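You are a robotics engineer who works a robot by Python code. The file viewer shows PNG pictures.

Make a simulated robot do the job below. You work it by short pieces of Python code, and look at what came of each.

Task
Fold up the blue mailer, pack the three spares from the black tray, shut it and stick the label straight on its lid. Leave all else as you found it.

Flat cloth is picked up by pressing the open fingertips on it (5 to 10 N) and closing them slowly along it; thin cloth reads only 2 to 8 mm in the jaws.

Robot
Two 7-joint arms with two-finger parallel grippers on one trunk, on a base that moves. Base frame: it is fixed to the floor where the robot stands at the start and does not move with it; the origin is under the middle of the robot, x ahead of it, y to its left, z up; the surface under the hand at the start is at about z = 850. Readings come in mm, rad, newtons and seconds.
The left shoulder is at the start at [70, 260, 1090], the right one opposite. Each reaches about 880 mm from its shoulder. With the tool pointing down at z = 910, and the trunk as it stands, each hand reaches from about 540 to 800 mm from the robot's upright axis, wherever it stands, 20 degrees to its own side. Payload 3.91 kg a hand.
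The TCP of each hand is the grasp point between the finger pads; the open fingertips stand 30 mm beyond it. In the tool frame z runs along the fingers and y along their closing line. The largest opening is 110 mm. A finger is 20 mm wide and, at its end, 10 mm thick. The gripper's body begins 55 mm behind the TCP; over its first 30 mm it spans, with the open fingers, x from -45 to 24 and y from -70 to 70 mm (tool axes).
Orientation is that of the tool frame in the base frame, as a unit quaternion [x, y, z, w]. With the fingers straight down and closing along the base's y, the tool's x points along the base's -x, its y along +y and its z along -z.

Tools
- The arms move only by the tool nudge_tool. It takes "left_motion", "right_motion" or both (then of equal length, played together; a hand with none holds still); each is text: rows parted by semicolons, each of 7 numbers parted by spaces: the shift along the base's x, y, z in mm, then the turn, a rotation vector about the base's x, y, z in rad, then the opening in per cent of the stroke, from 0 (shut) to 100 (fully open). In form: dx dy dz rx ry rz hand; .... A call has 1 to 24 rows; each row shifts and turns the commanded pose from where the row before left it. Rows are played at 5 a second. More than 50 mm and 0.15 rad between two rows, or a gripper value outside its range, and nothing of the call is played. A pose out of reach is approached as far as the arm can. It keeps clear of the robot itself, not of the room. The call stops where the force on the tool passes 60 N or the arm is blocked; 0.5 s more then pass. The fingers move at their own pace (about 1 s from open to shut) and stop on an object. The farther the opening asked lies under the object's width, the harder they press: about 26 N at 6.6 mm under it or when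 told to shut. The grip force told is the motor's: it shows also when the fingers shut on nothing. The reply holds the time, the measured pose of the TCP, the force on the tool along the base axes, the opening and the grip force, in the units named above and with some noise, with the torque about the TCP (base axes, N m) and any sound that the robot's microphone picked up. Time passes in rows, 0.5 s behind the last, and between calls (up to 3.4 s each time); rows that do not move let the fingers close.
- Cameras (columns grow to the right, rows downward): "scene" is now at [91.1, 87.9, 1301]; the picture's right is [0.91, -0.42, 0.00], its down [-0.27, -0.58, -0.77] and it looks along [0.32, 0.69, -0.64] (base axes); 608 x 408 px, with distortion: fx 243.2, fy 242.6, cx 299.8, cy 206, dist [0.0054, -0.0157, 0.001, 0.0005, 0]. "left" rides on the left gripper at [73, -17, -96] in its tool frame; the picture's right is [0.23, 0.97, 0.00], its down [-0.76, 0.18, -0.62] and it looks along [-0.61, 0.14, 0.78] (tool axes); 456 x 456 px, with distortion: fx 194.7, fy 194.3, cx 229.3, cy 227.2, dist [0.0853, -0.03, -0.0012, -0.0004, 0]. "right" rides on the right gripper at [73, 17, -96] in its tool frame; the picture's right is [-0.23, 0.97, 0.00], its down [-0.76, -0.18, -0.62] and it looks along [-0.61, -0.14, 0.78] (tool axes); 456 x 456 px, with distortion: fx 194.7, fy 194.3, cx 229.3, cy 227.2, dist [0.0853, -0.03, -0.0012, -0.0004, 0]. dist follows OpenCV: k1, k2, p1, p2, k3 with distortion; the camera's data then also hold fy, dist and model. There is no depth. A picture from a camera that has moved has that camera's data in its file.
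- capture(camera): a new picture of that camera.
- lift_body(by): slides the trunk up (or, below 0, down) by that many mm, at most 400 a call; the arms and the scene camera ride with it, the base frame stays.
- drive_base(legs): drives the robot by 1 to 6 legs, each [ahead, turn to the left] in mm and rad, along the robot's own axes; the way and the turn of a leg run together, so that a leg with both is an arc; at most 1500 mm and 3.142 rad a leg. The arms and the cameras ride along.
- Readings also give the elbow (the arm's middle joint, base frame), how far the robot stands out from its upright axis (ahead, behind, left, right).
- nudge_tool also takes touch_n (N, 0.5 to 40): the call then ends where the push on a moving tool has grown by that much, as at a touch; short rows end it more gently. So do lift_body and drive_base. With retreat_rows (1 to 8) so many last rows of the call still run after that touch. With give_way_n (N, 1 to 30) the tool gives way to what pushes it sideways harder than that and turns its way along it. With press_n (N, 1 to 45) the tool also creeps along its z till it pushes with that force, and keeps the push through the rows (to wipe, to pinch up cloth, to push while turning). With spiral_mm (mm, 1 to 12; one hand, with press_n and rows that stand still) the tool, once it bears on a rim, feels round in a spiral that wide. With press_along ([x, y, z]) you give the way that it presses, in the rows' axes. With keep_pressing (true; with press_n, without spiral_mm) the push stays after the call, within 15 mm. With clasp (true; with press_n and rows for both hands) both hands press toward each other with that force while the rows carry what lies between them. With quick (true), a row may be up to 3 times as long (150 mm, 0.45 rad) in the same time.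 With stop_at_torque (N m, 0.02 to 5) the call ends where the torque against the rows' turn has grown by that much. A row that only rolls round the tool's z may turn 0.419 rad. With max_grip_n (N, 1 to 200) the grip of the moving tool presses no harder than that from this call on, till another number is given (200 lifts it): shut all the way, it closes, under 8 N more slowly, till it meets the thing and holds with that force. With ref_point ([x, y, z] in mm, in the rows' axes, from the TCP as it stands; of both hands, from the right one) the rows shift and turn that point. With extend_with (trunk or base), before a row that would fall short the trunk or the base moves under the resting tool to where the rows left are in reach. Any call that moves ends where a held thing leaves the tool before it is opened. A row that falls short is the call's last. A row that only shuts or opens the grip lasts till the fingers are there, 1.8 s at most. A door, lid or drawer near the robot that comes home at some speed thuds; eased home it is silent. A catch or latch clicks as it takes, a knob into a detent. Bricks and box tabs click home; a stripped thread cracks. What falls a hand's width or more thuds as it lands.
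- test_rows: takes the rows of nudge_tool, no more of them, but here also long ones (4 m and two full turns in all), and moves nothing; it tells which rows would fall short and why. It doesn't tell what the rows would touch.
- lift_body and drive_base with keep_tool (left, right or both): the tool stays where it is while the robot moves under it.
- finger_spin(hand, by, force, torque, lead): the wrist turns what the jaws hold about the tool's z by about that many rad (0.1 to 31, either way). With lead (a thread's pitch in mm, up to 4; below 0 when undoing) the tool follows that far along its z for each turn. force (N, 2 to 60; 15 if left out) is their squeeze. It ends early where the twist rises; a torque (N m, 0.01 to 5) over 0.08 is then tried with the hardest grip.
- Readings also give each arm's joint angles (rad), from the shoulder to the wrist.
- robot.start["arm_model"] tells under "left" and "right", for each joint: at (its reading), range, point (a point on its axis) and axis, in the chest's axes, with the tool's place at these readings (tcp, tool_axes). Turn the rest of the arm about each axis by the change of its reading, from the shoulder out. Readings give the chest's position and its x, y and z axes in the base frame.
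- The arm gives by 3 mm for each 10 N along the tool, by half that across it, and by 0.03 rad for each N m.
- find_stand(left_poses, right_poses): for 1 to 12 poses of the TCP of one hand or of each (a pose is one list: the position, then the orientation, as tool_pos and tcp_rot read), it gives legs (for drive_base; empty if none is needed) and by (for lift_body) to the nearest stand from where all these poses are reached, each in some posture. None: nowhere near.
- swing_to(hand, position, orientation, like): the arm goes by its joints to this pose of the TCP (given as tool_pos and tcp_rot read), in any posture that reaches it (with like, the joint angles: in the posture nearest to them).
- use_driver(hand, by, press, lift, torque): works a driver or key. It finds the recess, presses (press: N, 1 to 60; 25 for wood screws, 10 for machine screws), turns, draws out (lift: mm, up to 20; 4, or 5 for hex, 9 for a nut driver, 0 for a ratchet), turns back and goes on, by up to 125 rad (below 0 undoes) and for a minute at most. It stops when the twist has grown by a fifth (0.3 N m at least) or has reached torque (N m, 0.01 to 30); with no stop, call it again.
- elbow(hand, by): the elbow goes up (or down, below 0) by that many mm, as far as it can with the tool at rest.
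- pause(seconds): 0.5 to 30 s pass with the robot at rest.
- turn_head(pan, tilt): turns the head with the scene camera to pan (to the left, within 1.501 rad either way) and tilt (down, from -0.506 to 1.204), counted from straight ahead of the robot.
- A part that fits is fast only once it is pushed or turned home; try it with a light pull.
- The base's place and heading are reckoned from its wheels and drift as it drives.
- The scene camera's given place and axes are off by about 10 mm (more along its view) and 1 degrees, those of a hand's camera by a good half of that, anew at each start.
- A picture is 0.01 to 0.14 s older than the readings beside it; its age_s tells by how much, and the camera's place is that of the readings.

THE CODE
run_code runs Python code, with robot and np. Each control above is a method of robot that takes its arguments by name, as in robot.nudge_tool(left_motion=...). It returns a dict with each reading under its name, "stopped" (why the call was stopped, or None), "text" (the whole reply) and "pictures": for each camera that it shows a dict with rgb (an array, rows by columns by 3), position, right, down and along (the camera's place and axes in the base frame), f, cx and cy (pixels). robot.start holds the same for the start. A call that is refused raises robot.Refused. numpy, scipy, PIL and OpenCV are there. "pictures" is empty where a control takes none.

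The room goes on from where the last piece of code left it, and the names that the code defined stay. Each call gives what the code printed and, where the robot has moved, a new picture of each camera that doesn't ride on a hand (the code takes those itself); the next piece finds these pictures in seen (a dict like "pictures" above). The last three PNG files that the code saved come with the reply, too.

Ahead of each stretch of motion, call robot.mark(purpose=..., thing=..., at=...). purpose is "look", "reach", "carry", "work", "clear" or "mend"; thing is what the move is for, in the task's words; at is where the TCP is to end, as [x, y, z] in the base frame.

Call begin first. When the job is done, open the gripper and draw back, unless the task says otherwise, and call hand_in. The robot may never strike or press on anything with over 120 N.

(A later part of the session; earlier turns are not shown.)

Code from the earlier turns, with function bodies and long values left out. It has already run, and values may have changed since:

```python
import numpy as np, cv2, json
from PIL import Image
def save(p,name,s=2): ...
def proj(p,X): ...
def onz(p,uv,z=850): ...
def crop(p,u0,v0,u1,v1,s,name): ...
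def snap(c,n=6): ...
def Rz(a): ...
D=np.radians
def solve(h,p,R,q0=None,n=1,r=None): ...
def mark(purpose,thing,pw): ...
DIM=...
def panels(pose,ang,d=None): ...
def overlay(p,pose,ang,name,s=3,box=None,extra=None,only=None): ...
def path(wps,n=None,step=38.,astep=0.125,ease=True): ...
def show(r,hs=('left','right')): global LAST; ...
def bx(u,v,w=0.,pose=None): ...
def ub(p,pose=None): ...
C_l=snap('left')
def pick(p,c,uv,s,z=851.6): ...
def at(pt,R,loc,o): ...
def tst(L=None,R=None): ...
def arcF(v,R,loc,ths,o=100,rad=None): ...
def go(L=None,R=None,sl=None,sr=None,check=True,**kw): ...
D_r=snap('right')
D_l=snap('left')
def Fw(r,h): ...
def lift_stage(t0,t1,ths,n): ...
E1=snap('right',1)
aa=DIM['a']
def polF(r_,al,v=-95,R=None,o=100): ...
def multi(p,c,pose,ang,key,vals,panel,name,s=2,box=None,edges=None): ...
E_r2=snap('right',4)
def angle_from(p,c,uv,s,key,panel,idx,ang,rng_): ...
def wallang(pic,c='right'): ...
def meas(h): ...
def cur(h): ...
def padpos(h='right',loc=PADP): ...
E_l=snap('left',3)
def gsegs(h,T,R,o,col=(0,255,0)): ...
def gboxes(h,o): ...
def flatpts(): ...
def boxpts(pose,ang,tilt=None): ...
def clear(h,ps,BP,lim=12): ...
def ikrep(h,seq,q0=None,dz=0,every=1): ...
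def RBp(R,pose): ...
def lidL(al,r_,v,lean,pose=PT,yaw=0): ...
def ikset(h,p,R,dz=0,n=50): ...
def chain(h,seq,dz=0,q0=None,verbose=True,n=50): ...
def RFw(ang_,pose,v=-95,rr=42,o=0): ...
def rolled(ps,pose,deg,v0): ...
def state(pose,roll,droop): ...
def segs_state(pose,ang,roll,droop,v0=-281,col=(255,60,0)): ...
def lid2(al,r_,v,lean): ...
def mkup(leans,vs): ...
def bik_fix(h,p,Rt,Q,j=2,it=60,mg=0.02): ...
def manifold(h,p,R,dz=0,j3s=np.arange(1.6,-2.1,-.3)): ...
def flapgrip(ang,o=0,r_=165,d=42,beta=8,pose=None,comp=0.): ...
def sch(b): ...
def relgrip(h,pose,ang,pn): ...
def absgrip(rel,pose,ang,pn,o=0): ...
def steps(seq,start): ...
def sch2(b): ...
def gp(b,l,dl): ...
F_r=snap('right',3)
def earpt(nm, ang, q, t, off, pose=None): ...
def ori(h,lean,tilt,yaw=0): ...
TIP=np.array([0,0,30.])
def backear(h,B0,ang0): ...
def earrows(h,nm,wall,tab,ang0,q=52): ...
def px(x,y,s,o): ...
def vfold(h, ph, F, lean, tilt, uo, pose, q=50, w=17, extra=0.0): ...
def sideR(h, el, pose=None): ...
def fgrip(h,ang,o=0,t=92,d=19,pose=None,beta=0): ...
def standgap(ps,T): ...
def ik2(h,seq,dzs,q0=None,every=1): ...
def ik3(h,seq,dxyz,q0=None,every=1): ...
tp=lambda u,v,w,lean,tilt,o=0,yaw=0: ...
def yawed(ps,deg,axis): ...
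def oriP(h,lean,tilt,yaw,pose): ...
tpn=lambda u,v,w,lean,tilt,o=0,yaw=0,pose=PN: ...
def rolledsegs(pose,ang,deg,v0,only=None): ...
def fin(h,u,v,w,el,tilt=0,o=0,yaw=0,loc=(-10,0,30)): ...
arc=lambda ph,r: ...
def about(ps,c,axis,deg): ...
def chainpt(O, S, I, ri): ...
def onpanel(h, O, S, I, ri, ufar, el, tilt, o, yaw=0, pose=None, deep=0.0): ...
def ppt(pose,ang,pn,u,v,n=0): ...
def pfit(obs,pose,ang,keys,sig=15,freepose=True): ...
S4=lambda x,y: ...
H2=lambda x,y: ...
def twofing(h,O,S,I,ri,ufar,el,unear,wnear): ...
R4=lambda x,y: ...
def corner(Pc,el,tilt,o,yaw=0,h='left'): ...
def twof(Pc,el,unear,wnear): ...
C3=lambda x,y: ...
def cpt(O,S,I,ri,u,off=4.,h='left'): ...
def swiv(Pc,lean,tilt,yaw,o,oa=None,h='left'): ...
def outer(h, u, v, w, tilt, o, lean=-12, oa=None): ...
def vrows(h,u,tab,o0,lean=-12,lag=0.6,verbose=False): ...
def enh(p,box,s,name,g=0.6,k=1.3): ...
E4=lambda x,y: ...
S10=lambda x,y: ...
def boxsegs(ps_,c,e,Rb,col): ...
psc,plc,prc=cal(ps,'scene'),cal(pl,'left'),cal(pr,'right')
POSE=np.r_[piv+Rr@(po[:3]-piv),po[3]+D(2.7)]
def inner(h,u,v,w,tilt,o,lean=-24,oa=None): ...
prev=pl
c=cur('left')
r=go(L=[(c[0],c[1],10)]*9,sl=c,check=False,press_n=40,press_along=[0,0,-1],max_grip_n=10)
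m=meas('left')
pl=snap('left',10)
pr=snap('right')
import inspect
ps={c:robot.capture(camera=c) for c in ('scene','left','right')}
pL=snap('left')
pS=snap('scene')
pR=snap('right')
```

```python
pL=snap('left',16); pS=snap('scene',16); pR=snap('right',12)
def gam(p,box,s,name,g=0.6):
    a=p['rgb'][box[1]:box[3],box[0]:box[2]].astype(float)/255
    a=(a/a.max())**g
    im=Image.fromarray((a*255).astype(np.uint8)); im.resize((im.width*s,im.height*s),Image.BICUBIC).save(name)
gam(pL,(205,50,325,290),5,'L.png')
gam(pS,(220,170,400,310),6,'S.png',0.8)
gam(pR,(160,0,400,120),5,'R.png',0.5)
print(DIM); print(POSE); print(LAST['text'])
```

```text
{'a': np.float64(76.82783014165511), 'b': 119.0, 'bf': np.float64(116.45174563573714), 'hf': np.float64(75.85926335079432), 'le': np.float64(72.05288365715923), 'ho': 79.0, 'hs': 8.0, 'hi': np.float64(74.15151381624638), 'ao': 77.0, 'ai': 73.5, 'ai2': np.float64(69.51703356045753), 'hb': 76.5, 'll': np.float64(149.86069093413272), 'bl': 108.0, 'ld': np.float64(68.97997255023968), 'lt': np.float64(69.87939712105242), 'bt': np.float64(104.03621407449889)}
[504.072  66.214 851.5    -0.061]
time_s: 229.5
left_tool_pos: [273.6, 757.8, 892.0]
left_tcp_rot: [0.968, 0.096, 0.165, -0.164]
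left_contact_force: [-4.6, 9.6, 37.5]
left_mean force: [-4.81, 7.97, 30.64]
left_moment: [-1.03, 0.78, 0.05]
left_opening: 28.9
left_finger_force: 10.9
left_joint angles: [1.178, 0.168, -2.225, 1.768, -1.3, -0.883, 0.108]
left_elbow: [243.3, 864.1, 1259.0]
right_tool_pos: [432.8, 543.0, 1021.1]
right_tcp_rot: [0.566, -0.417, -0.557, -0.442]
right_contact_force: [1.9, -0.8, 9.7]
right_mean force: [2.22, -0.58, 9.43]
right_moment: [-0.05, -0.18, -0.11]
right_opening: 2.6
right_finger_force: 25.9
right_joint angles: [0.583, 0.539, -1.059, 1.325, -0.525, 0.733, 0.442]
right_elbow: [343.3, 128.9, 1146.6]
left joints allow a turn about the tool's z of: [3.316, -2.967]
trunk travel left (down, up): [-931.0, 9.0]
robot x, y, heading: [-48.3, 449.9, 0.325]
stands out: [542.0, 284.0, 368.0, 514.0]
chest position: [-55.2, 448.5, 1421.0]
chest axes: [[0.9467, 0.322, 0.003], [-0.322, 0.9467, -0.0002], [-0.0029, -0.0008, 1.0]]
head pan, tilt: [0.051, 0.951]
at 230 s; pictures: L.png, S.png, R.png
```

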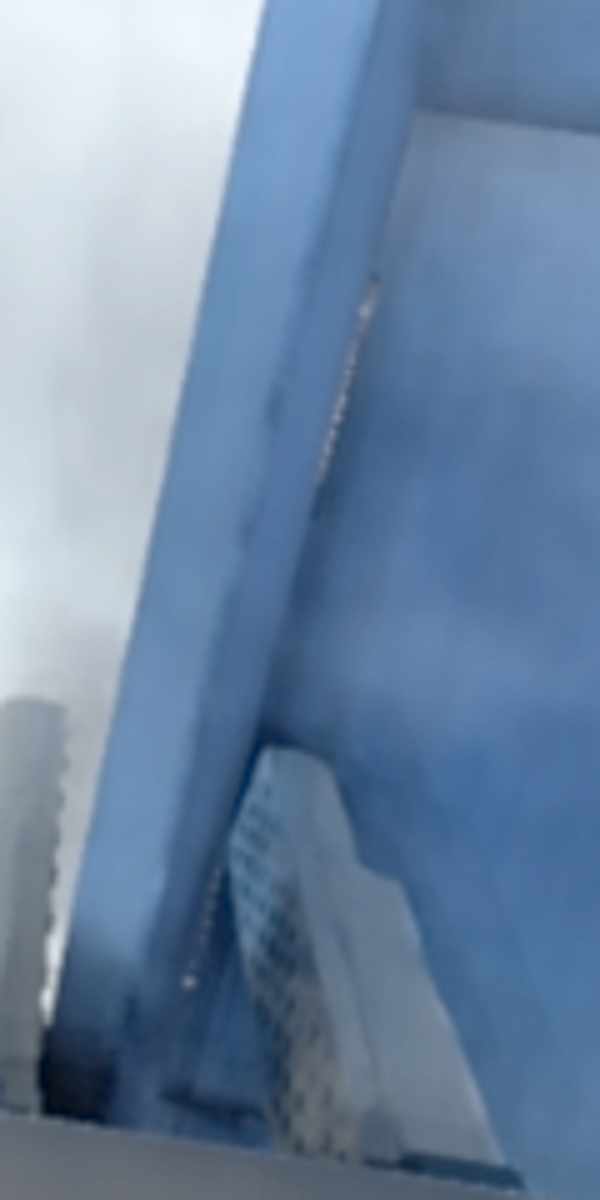

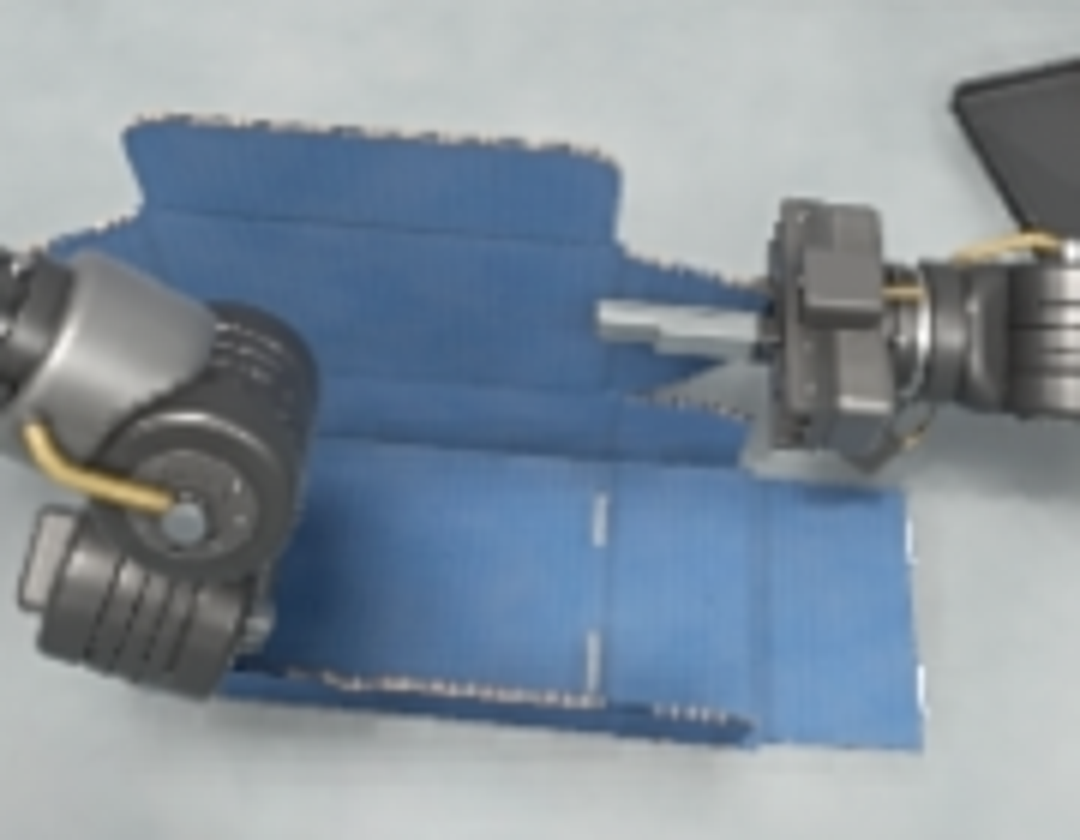

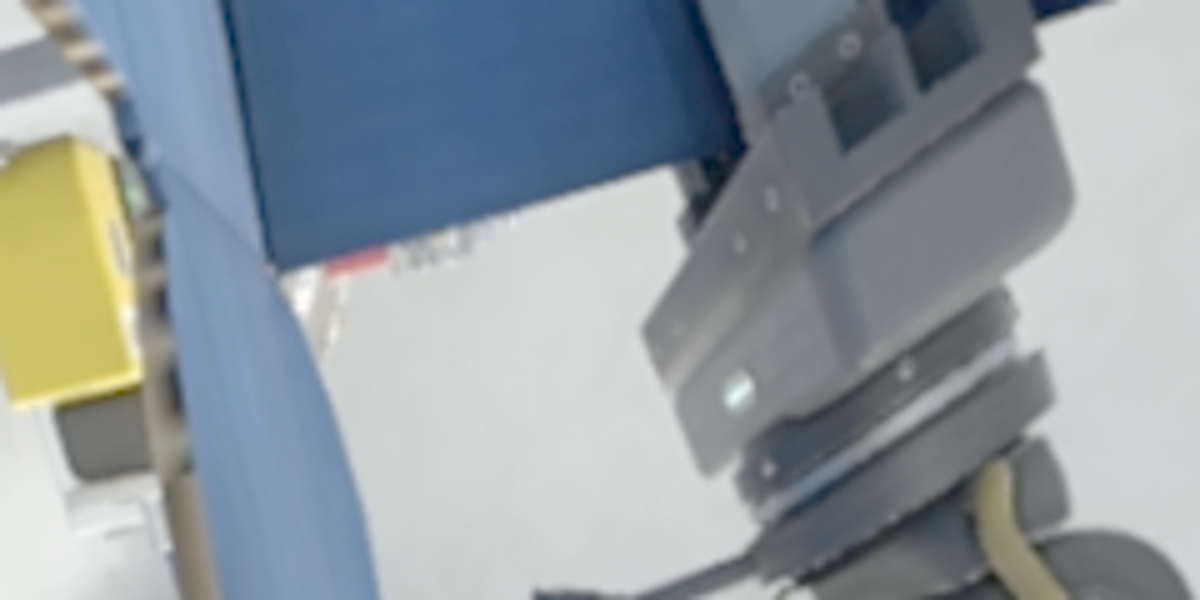

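```python
G=globals()
out=[]
for k,v in list(G.items()):
    if isinstance(v,dict) and 'rgb' in v:
        out.append((k,v['rgb'].shape[:2],np.round(v['position'],0),np.round(v['along'],2)))
    elif isinstance(v,dict):
        for kk,vv in v.items():
            if isinstance(vv,dict) and 'rgb' in vv: out.append((k+'/'+str(kk),vv['rgb'].shape[:2],np.round(vv['position'],0),np.round(vv['along'],2)))
for o in out: print(*o)
import os; print(os.listdir('.'))
```

```text
seen/scene (408, 608) [  68.  493. 1610.] [ 0.54  0.22 -0.81]
P/scene (408, 608) [  91.   88. 1301.] [ 0.32  0.69 -0.64]
P/left (456, 456) [ 367.  436. 1105.] [ 0.61  0.14 -0.78]
P/right (456, 456) [ 453.   68. 1130.] [ 0.61 -0.14 -0.78]
P/scene2 (408, 608) [ 146.  -14. 1301.] [ 0.76 -0.11 -0.64]
pl (456, 456) [ 516.  169. 1008.] [-0.27  0.16 -0.95]
pr (456, 456) [ 549. -157.  944.] [0.17 0.76 0.62]
s1 (408, 608) [  91.   88. 1301.] [ 0.32  0.69 -0.64]
s2 (408, 608) [ 146.  -14. 1301.] [ 0.76 -0.11 -0.64]
A_s (408, 608) [ 131.    5. 1558.] [ 0.58  0.03 -0.81]
A_r (456, 456) [ 452.   71. 1411.] [ 0.61 -0.14 -0.78]
A_l (456, 456) [ 365.  438. 1386.] [ 0.61  0.14 -0.78]
pL (456, 456) [ 516.  169. 1008.] [-0.27  0.16 -0.95]
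pR (456, 456) [ 549. -157.  944.] [0.17 0.76 0.62]
G/pl (456, 456) [ 516.  169. 1008.] [-0.27  0.16 -0.95]
G/pr (456, 456) [ 549. -157.  944.] [0.17 0.76 0.62]
G/s1 (408, 608) [  91.   88. 1301.] [ 0.32  0.69 -0.64]
G/s2 (408, 608) [ 146.  -14. 1301.] [ 0.76 -0.11 -0.64]
G/A_s (408, 608) [ 131.    5. 1558.] [ 0.58  0.03 -0.81]
G/A_r (456, 456) [ 452.   71. 1411.] [ 0.61 -0.14 -0.78]
G/A_l (456, 456) [ 365.  438. 1386.] [ 0.61  0.14 -0.78]
G/pL (456, 456) [ 516.  169. 1008.] [-0.27  0.16 -0.95]
G/pR (456, 456) [ 549. -157.  944.] [0.17 0.76 0.62]
G/B_l (456, 456) [ 549.  273. 1194.] [ 0.41 -0.62 -0.67]
G/B_r (456, 456) [ 428. -201. 1091.] [ 0.25  0.61 -0.75]
G/B_s (408, 608) [ 131.    4. 1608.] [ 0.58  0.03 -0.81]
G/C_l (456, 456) [505. 153. 978.] [ 0.07 -0.62 -0.78]
G/C_r (456, 456) [ 428. -201. 1091.] [ 0.25  0.61 -0.75]
G/C_s (408, 608) [ 130.    5. 1608.] [ 0.58  0.03 -0.81]
G/D_r (456, 456) [ 462. -114. 1020.] [ 0.2   0.6  -0.78]
G/D_l (456, 456) [561. 197. 952.] [ 0.09 -0.84 -0.54]
G/D_s (408, 608) [ 128.    4. 1608.] [ 0.58  0.03 -0.81]
G/E1 (456, 456) [ 446. -113.  989.] [ 0.19  0.59 -0.78]
G/E2 (456, 456) [ 484. -113. 1027.] [ 0.2   0.6  -0.78]
G/E2l (456, 456) [563. 198. 951.] [ 0.1  -0.83 -0.54]
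G/E_r (456, 456) [509. -95. 998.] [ 0.22  0.59 -0.77]
G/E_l (456, 456) [637. 244. 987.] [ 0.09 -0.83 -0.54]
G/E_s (408, 608) [ 131.    5. 1608.] [ 0.58  0.03 -0.81]
G/E_r2 (456, 456) [ 466. -118.  989.] [ 0.21  0.6  -0.77]
G/F_l (456, 456) [492. 280. 928.] [ 0.27 -0.69  0.67]
G/F_r (456, 456) [ 439. -309.  978.] [ 0.01  0.62 -0.78]
G/F_s (408, 608) [ 128.    6. 1609.] [ 0.58  0.03 -0.81]
G/cl (456, 456) [414. 251. 880.] [-0.26 -0.75  0.61]
G/plc (456, 456) [ 540.  208. 1008.] [-0.26 -0.12 -0.96]
G/psc (408, 608) [ 207.    5. 1607.] [ 0.57  0.02 -0.82]
G/prc (456, 456) [ 556. -160.  941.] [0.16 0.77 0.62]
G/prev (456, 456) [ 514.  167. 1016.] [-0.24  0.17 -0.96]
G/big (408, 608) [ 208.    5. 1610.] [ 0.58  0.03 -0.81]
G/bc (408, 608) [ 209.    6. 1607.] [ 0.57  0.02 -0.82]
G/pS (408, 608) [ 206.    5. 1610.] [ 0.58  0.03 -0.81]
B_l (456, 456) [ 549.  273. 1194.] [ 0.41 -0.62 -0.67]
B_r (456, 456) [ 428. -201. 1091.] [ 0.25  0.61 -0.75]
B_s (408, 608) [ 131.    4. 1608.] [ 0.58  0.03 -0.81]
C_l (456, 456) [505. 153. 978.] [ 0.07 -0.62 -0.78]
C_r (456, 456) [ 428. -201. 1091.] [ 0.25  0.61 -0.75]
C_s (408, 608) [ 130.    5. 1608.] [ 0.58  0.03 -0.81]
D_r (456, 456) [ 462. -114. 1020.] [ 0.2   0.6  -0.78]
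D_l (456, 456) [561. 197. 952.] [ 0.09 -0.84 -0.54]
D_s (408, 608) [ 128.    4. 1608.] [ 0.58  0.03 -0.81]
E1 (456, 456) [ 446. -113.  989.] [ 0.19  0.59 -0.78]
E2 (456, 456) [ 484. -113. 1027.] [ 0.2   0.6  -0.78]
E2l (456, 456) [563. 198. 951.] [ 0.1  -0.83 -0.54]
E_r (456, 456) [509. -95. 998.] [ 0.22  0.59 -0.77]
E_l (456, 456) [637. 244. 987.] [ 0.09 -0.83 -0.54]
E_s (408, 608) [ 131.    5. 1608.] [ 0.58  0.03 -0.81]
E_r2 (456, 456) [ 466. -118.  989.] [ 0.21  0.6  -0.77]
F_l (456, 456) [492. 280. 928.] [ 0.27 -0.69  0.67]
F_r (456, 456) [ 439. -309.  978.] [ 0.01  0.62 -0.78]
F_s (408, 608) [ 128.    6. 1609.] [ 0.58  0.03 -0.81]
cl (456, 456) [414. 251. 880.] [-0.26 -0.75  0.61]
plc (456, 456) [ 540.  208. 1008.] [-0.26 -0.12 -0.96]
psc (408, 608) [ 207.    5. 1607.] [ 0.57  0.02 -0.82]
prc (456, 456) [ 556. -160.  941.] [0.16 0.77 0.62]
prev (456, 456) [ 514.  167. 1016.] [-0.24  0.17 -0.96]
big (408, 608) [ 208.    5. 1610.] [ 0.58  0.03 -0.81]
bc (408, 608) [ 209.    6. 1607.] [ 0.57  0.02 -0.82]
pS (408, 608) [ 206.    5. 1610.] [ 0.58  0.03 -0.81]
['o3.png', 'S.png', 'now.json', '.link', 'r.png', 'L.png', 'l2.png', '.new', 'R.png', '.mark', 'c2.png', 'c.png', 's.png', 'scene.png', 'sheet.png', '.shown', 's2.png', 'o1.png', 'l.png', 'printed.txt', 'left.png', 'o2.png', 'r2.png', 'pics', 'right.png']
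at 230 s; pictures: none, as the robot has not moved
```

```python
del G
def sheet(ps,name,s=1):
    ims=[Image.fromarray(p['rgb']).resize((p['rgb'].shape[1]*s,p['rgb'].shape[0]*s),Image.BICUBIC) for p in ps]
    W=sum(i.width for i in ims); H=max(i.height for i in ims)
    o=Image.new('RGB',(W,H)); x=0
    for i in ims: o.paste(i,(x,0)); x+=i.width
    o.save(name)
sheet([C_l,D_l,E_l],'L.png'); sheet([D_r,E1,E_r2],'R.png'); sheet([F_r,plc,prev],'S.png')
```

```text
at 230 s; pictures: L.png, R.png, S.png
```

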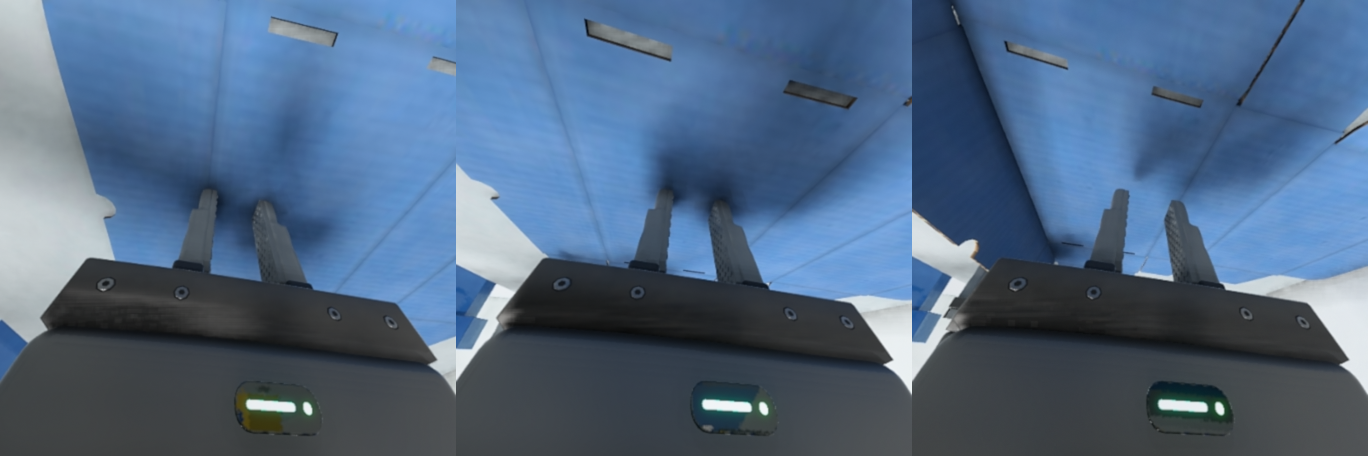

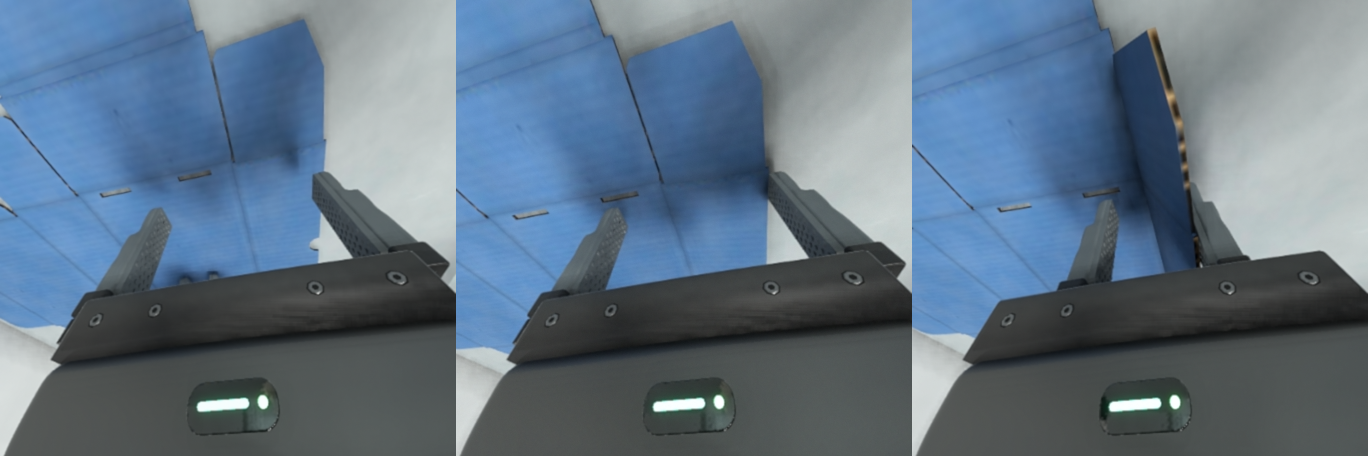

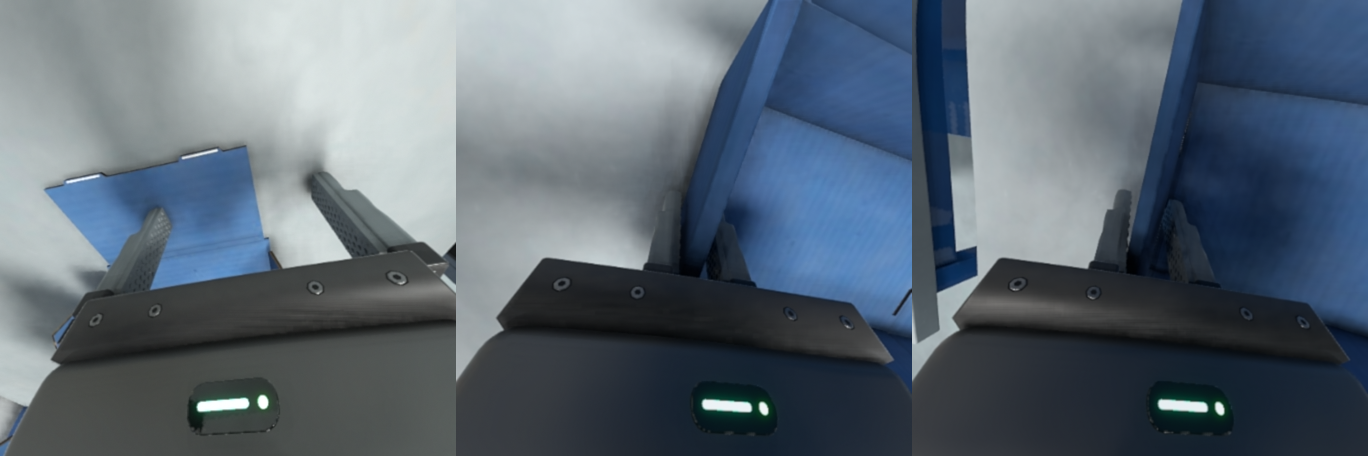

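```python
def rect(p,c,ex,ey,hx,hy,s,g=1.):
    X,Y=np.meshgrid(np.arange(-hx,hx,1/s),np.arange(-hy,hy,1/s))
    P3=np.array(c)+X[...,None]*np.array(ex)+Y[...,None]*np.array(ey)
    uv=proj(p,P3.reshape(-1,3)).reshape(X.shape+(2,)).astype(np.float32)
    a=cv2.remap(p['rgb'],uv[...,0],uv[...,1],cv2.INTER_CUBIC).astype(float)
    lo,hi=np.percentile(a,0.2),np.percentile(a,99.8)
    a=(np.clip((a-lo)/(hi-lo),0,1)**g*255).astype(np.uint8).copy()
    for k in range(0,int(2*hy)+1,5): cv2.line(a,(0,k*s),(14 if k%10==0 else 7,k*s),(255,255,0),1)
    for k in range(0,int(2*hx)+1,5): cv2.line(a,(k*s,0),(k*s,14 if k%10==0 else 7),(255,255,0),1)
    return a
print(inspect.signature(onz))
a=onz(D_l,(130,35),852.9); b=onz(D_l,(215,60),852.9); ex=(b-a)/np.linalg.norm(b-a); ey=np.cross(ex,[0,0,1.])
A1=rect(D_l,(a+b)/2,ex,ey,30,15,16)
a=onz(C_l,(269,30),852.9); b=onz(C_l,(333,46),852.9); ex=(b-a)/np.linalg.norm(b-a); ey=np.cross(ex,[0,0,1.])
A2=rect(C_l,(a+b)/2,ex,ey,30,15,16)
Image.fromarray(np.vstack([A1,A2])).save('L.png')
a=onz(F_r,(65,183),852.9); b=onz(F_r,(218,152),852.9); ex=(b-a)/np.linalg.norm(b-a); ey=np.cross(ex,[0,0,1.])
A3=rect(F_r,(a+b)/2+ey*45,ex,ey,85,60,7)
Image.fromarray(A3).save('R.png')
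a=onz(D_r,(102,195),852.9); b=onz(D_r,(211,174),852.9); ex=(b-a)/np.linalg.norm(b-a); ey=np.cross(ex,[0,0,1.])
A4=rect(D_r,(a+b)/2+ex*40-ey*45,ex,ey,130,65,5)
Image.fromarray(A4).save('S.png')
```

```text
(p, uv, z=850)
at 230 s; pictures: L.png, R.png, S.png
```

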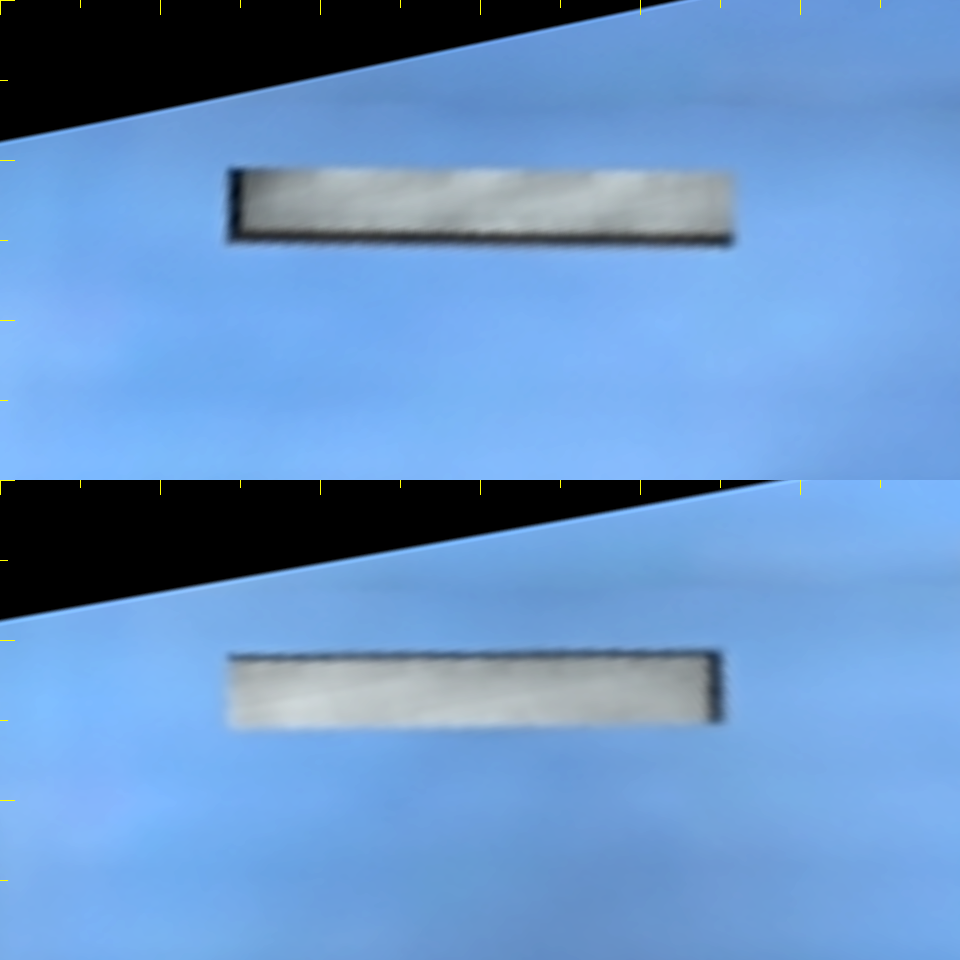

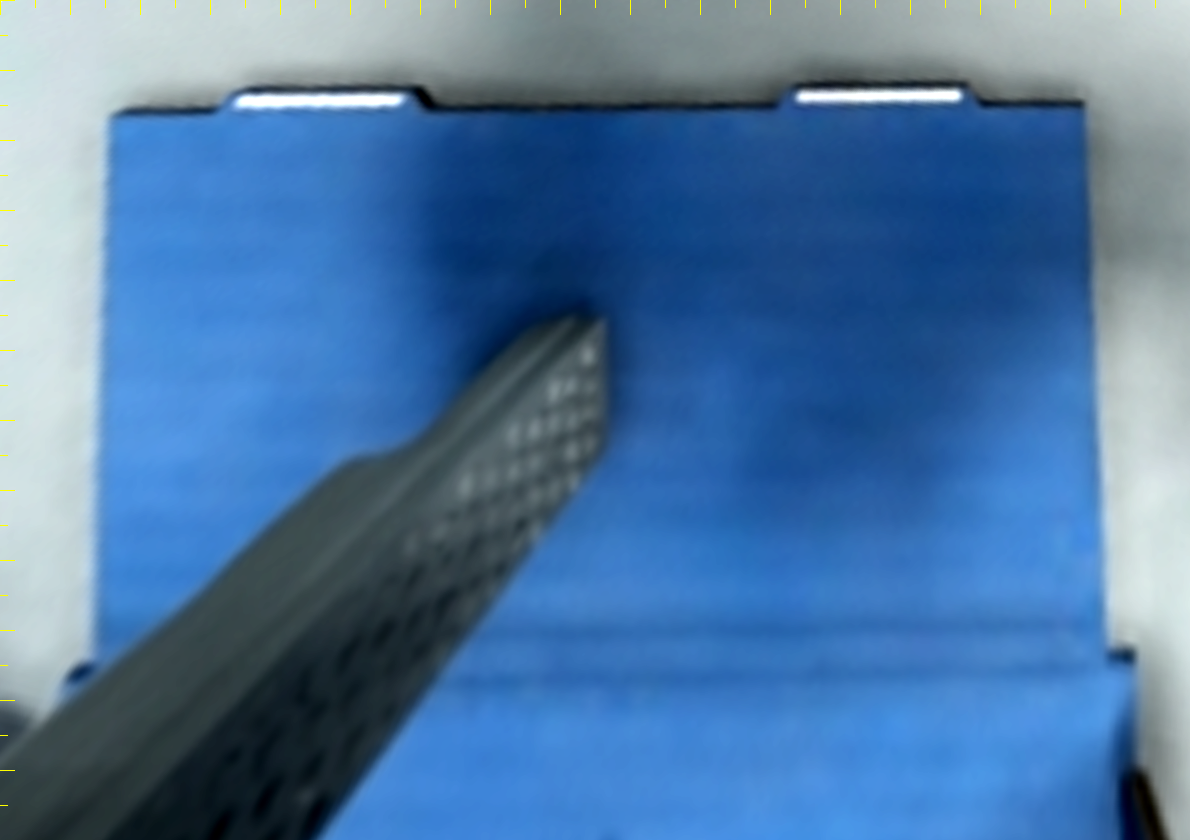

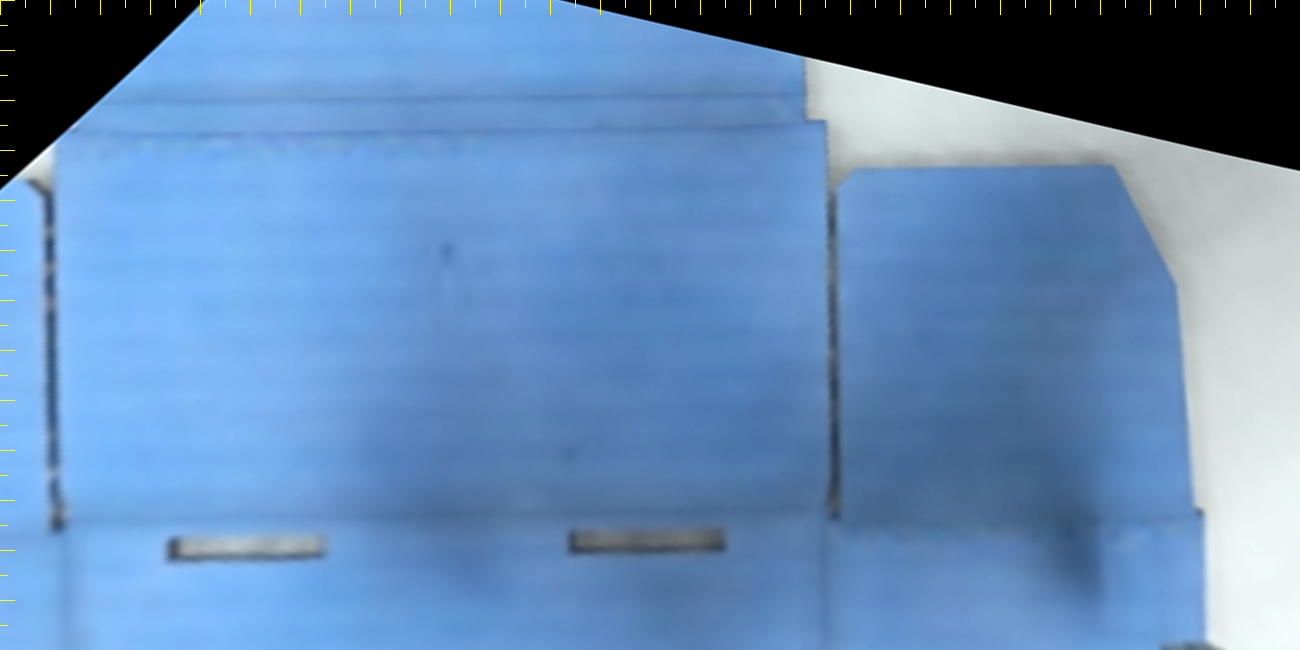

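```python
pL=snap('left',40)
print(ub(pL['position']))
eu_=Rz(POSE[3])[:,0]; ev_=Rz(POSE[3])[:,1]
a=onz(pL,(280,106),852.9); b=onz(pL,(243,247),852.9); print(ub(a),ub(b),np.linalg.norm(a-b))
ex=(a-b)/np.linalg.norm(a-b); ey=np.cross(ex,[0,0,1.])
A=rect(pL,(a+b)/2,ex,ey,85,22,8,0.7)
B=rect(pL,(a+b)/2+ex*40,ex,ey,34,9,20,0.7)
C=rect(pL,(a+b)/2-ex*40,ex,ey,34,9,20,0.7)
Image.fromarray(np.vstack([A,B,C])).save('L.png')
```

```text
[  5.348 103.763 156.   ]
[[ 51.285 110.38    1.4  ]] [[-53.742 111.871   1.4  ]] 105.03798385967231
at 230 s; pictures: L.png
```

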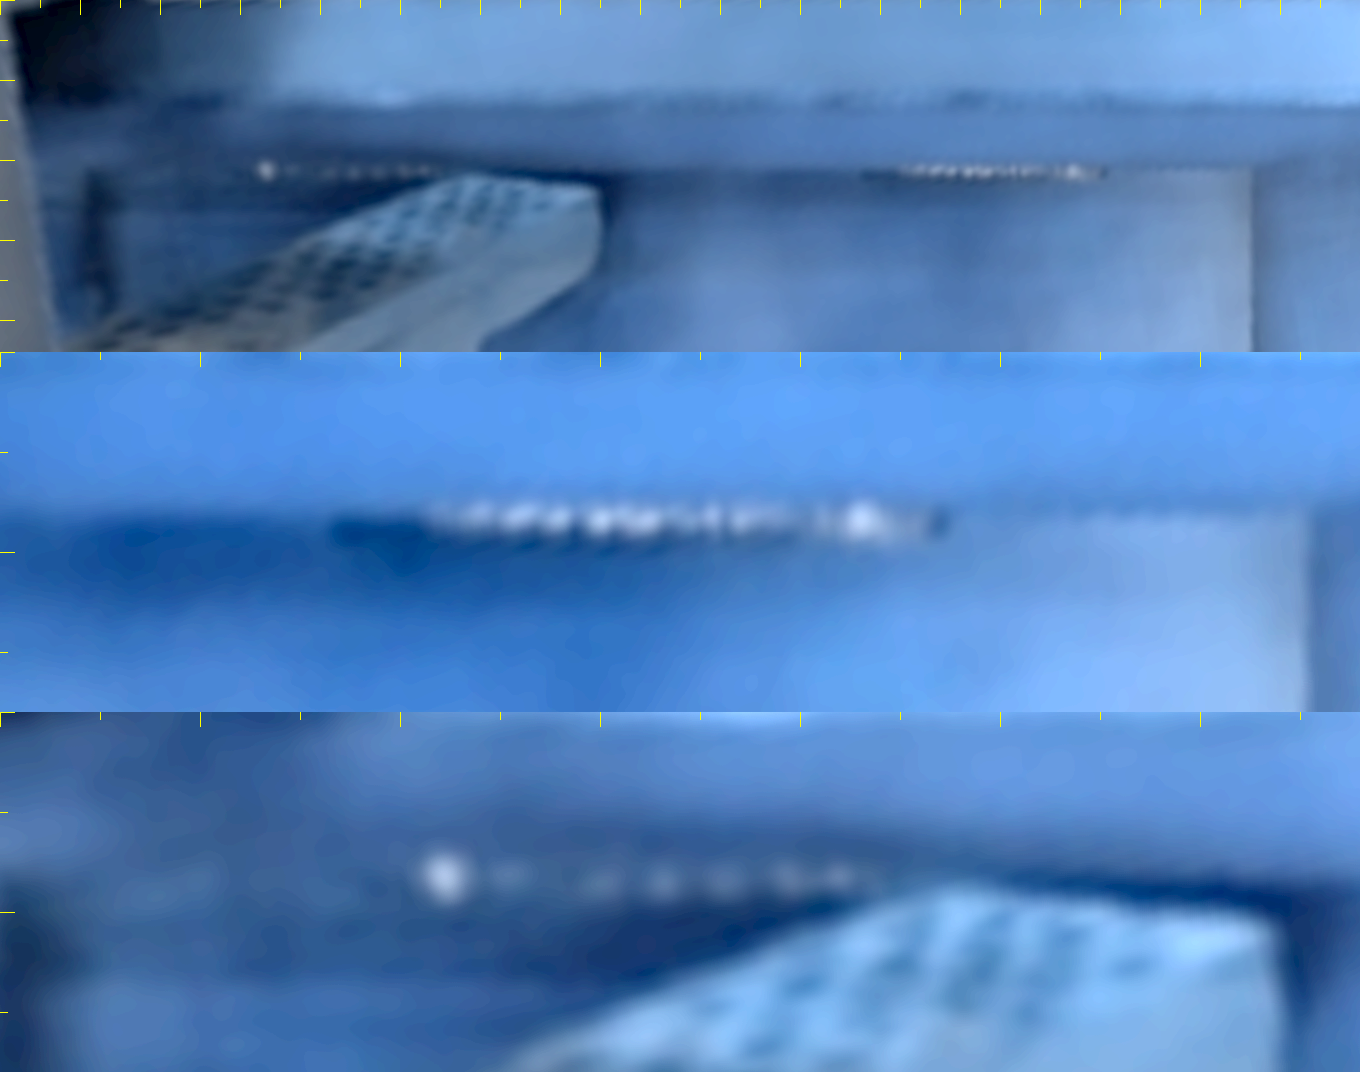

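```python
pR=snap('right',40)
print(ub(pR['position']))
ez=np.array([0,0,1.])
A=rect(pR,bx(10,111,70),-eu_,-ez,85,30,8,0.5)
B=rect(pR,bx(75.4,70,76),ev_,-ez,68,20,10,0.6)
Image.fromarray(np.vstack([A,B])).save('R.png')
gam(pR,(180,20,250,80),16,'S.png',0.5)
```

```text
[  58.362 -220.131   92.4  ]
at 230 s; pictures: R.png, S.png
```

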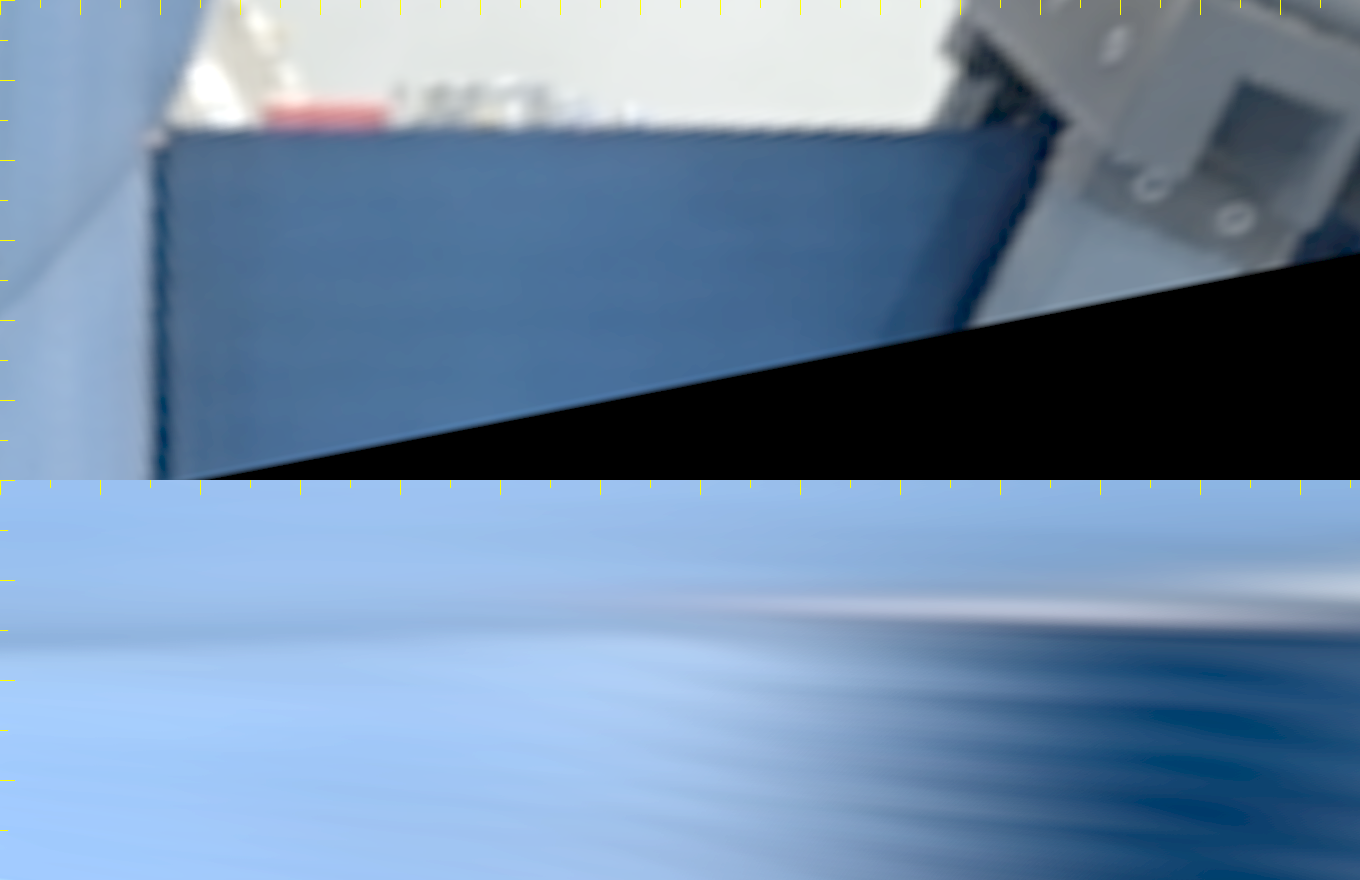

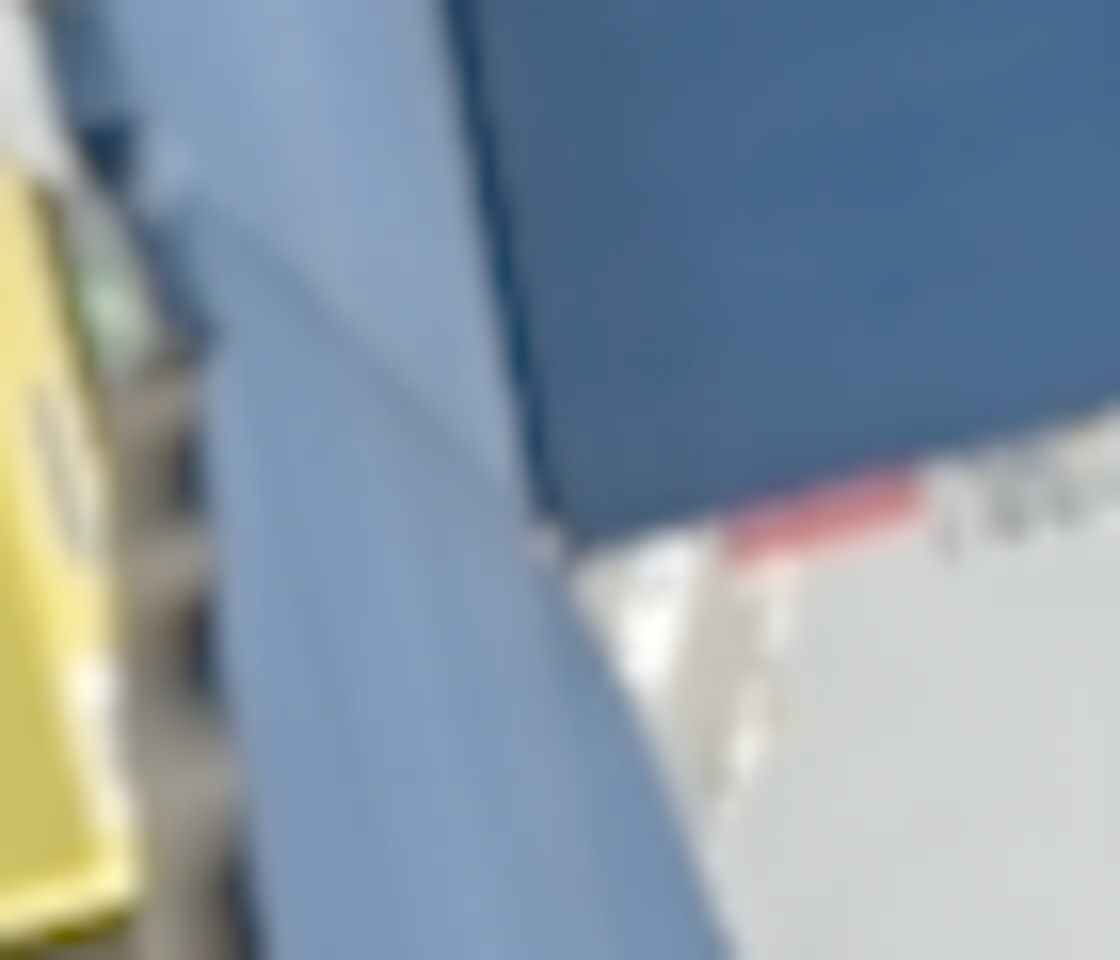

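```python
PL=np.array([501,70,851.5,D(-3.5)])
p,R,o=meas('left'); hw=28.9/2
def U(x,y,z): return ub(p+R@np.array([x,y,z]),PL).round(1)
print('tool axes in box', (Rz(PL[3]).T@R).round(3))
for n,(x,y,z) in dict(tipA=(-10,hw,30),tipB=(10,hw,30),tipC=(-10,hw+10,30),tipD=(10,hw+10,30),otipA=(-10,-hw,30),otipB=(10,-hw,30),oroot=(0,-hw,-45),railI=(-24,60,-55),rail0=(-24,0,-55),railh=(-24,hw,-55),railmh=(-24,-hw,-55),railO=(-24,-60,-55),blkI=(-45,20,-63),blkO=(-45,-20,-63),blkI55=(-45,20,-55),blk55=(-45,0,-55)).items(): print(n,U(x,y,z))
print(gboxes('left',26))
print([k for k in LAST.keys()])
```

```text
tool axes in box [[ 0.929 -0.011  0.369]
 [-0.116 -0.958  0.262]
 [ 0.351 -0.286 -0.892]]
tipA [-20.6 113.5   6.1]
tipB [ -2.  111.2  13.1]
tipC [-20.7 103.9   3.3]
tipD [ -2.1 101.6  10.3]
otipA [-20.2 141.2  14.4]
otipB [ -1.6 138.9  21.4]
oroot [-38.6 120.5  84.8]
railI [-65.5  49.3  64. ]
rail0 [-64.8 106.8  81.1]
railh [-64.9  92.9  77. ]
railmh [-64.6 120.6  85.3]
railO [-64.1 164.3  98.3]
blkI [-87.5  87.9  75.2]
blkO [-87.  126.3  86.6]
blkI55 [-84.5  90.   68. ]
blk55 [-84.3 109.2  73.8]
[('tip+', array([ 0. , 19.3, 15. ]), array([10.,  5., 15.]), array([[1., 0., 0.],
       [0., 1., 0.],
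       [0., 0., 1.]])), ('fing+', array([  0. ,  21.3, -24. ]), array([12.,  7., 24.]), array([[1., 0., 0.],
       [0., 1., 0.],
       [0., 0., 1.]])), ('car', array([  0. ,  21.8, -53. ]), array([13. ,  7.5,  7. ]), array([[1., 0., 0.],
       [0., 1., 0.],
       [0., 0., 1.]])), ('tip-', array([  0. , -19.3,  15. ]), array([10.,  5., 15.]), array([[1., 0., 0.],
       [0., 1., 0.],
       [0., 0., 1.]])), ('fing-', array([  0. , -21.3, -24. ]), array([12.,  7., 24.]), array([[1., 0., 0.],
       [0., 1., 0.],
       [0., 0., 1.]])), ('car', array([  0. , -21.8, -53. ]), array([13. ,  7.5,  7. ]), array([[1., 0., 0.],
       [0., 1., 0.],
       [0., 0., 1.]])), ('body', array([  0.,   0., -76.]), array([24.5, 60. , 21. ]), array([[1., 0., 0.],
       [0., 1., 0.],
       [0., 0., 1.]])), ('blk', array([-34.5,   0. , -76. ]), array([10.5, 20. , 14. ]), array([[1., 0., 0.],
       [0., 1., 0.],
       [0., 0., 1.]])), ('wrist', array([   0.,    0., -165.]), array([36., 38., 70.]), array([[1., 0., 0.],
       [0., 1., 0.],
       [0., 0., 1.]])), ('cam', array([  80.32,  -18.68, -105.36]), array([15., 15., 13.]), array([[ 0.23, -0.76, -0.61],
       [ 0.97,  0.18,  0.14],
       [ 0.  , -0.62,  0.78]])), ('brk', array([  48.,   -8., -105.]), array([26., 10.,  6.]), array([[1., 0., 0.],
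       [0., 1., 0.],
       [0., 0., 1.]]))]
['stopped', 'text', 'time_s', 'left_tool_pos', 'left_tcp_rot', 'left_contact_force', 'left_mean force', 'left_moment', 'left_opening', 'left_finger_force', 'left_joint angles', 'left_elbow', 'right_tool_pos', 'right_tcp_rot', 'right_contact_force', 'right_mean force', 'right_moment', 'right_opening', 'right_finger_force', 'right_joint angles', 'right_elbow', "left joints allow a turn about the tool's z of", 'trunk travel left (down, up)', 'robot x, y, heading', 'stands out', 'chest position', 'chest axes', 'head pan, tilt', 'pictures']
at 230 s; pictures: none, as the robot has not moved
```

```python
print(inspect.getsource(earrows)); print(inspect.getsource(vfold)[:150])
print(A2, aa, TIP)
for k,v in list(globals().items()):
    if isinstance(v,dict) and 'F' in v and 'B' in v and not isinstance(v['F'],tuple) and np.isscalar(v['F']): print(k,{a:round(float(b)) for a,b in v.items()})
print(robot.start['arm_model']['right'])
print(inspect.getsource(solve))
```

```text
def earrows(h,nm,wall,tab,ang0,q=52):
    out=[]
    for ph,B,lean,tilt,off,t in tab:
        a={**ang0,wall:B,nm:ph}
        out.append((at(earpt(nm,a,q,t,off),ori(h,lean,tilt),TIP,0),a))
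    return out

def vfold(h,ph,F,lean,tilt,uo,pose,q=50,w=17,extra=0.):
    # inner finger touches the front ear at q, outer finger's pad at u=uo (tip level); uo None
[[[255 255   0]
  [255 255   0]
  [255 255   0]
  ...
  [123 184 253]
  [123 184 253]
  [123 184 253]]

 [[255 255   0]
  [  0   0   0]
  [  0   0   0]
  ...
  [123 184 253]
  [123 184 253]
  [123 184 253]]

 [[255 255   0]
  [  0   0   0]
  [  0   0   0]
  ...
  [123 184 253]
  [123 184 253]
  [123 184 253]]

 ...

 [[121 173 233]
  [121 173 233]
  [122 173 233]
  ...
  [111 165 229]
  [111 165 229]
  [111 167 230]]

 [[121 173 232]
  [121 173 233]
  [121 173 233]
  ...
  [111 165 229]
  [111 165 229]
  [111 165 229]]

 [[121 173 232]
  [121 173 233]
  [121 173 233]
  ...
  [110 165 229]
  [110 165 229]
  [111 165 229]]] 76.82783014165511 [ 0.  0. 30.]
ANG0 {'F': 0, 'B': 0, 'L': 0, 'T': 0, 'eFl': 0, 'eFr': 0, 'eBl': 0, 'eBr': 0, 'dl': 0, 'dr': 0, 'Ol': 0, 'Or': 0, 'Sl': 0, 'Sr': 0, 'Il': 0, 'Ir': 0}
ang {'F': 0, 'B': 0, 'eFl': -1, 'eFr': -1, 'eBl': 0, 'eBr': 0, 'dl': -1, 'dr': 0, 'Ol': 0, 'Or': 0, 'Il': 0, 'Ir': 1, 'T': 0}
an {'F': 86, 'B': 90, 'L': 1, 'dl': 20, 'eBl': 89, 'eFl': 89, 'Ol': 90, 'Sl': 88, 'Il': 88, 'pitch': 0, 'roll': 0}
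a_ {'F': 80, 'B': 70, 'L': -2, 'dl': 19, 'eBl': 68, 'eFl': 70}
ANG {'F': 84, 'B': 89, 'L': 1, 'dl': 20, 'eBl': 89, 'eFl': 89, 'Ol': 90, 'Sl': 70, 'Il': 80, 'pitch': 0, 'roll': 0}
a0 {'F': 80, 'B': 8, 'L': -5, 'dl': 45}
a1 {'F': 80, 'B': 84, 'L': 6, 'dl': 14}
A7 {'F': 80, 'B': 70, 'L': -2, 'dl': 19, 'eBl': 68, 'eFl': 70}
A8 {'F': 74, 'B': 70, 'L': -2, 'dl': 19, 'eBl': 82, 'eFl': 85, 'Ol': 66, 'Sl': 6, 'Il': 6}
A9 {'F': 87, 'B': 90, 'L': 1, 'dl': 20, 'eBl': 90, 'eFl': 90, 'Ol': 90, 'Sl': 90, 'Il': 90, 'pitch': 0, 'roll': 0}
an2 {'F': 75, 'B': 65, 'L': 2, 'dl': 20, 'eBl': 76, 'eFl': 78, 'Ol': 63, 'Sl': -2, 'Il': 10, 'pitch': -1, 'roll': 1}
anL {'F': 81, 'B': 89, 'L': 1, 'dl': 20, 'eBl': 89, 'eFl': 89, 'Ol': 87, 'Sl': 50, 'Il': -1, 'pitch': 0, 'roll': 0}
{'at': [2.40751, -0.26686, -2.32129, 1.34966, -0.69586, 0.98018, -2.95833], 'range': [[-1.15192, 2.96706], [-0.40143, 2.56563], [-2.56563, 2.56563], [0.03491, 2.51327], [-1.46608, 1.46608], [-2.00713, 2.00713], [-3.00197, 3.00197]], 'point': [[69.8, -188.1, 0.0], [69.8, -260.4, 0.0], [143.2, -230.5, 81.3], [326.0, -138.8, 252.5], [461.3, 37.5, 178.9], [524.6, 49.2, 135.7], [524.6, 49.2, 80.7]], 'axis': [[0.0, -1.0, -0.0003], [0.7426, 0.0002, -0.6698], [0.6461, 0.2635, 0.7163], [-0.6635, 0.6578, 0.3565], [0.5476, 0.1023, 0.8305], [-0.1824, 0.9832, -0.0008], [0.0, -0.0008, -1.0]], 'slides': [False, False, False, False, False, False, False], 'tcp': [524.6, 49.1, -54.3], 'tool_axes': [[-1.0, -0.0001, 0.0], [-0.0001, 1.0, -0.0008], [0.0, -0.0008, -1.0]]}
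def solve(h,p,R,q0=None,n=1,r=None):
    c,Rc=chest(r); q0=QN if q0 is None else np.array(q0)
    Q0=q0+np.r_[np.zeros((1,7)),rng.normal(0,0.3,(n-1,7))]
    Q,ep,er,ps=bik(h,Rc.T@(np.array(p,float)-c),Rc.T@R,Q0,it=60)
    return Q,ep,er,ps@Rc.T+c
at 230 s; pictures: none, as the robot has not moved
```

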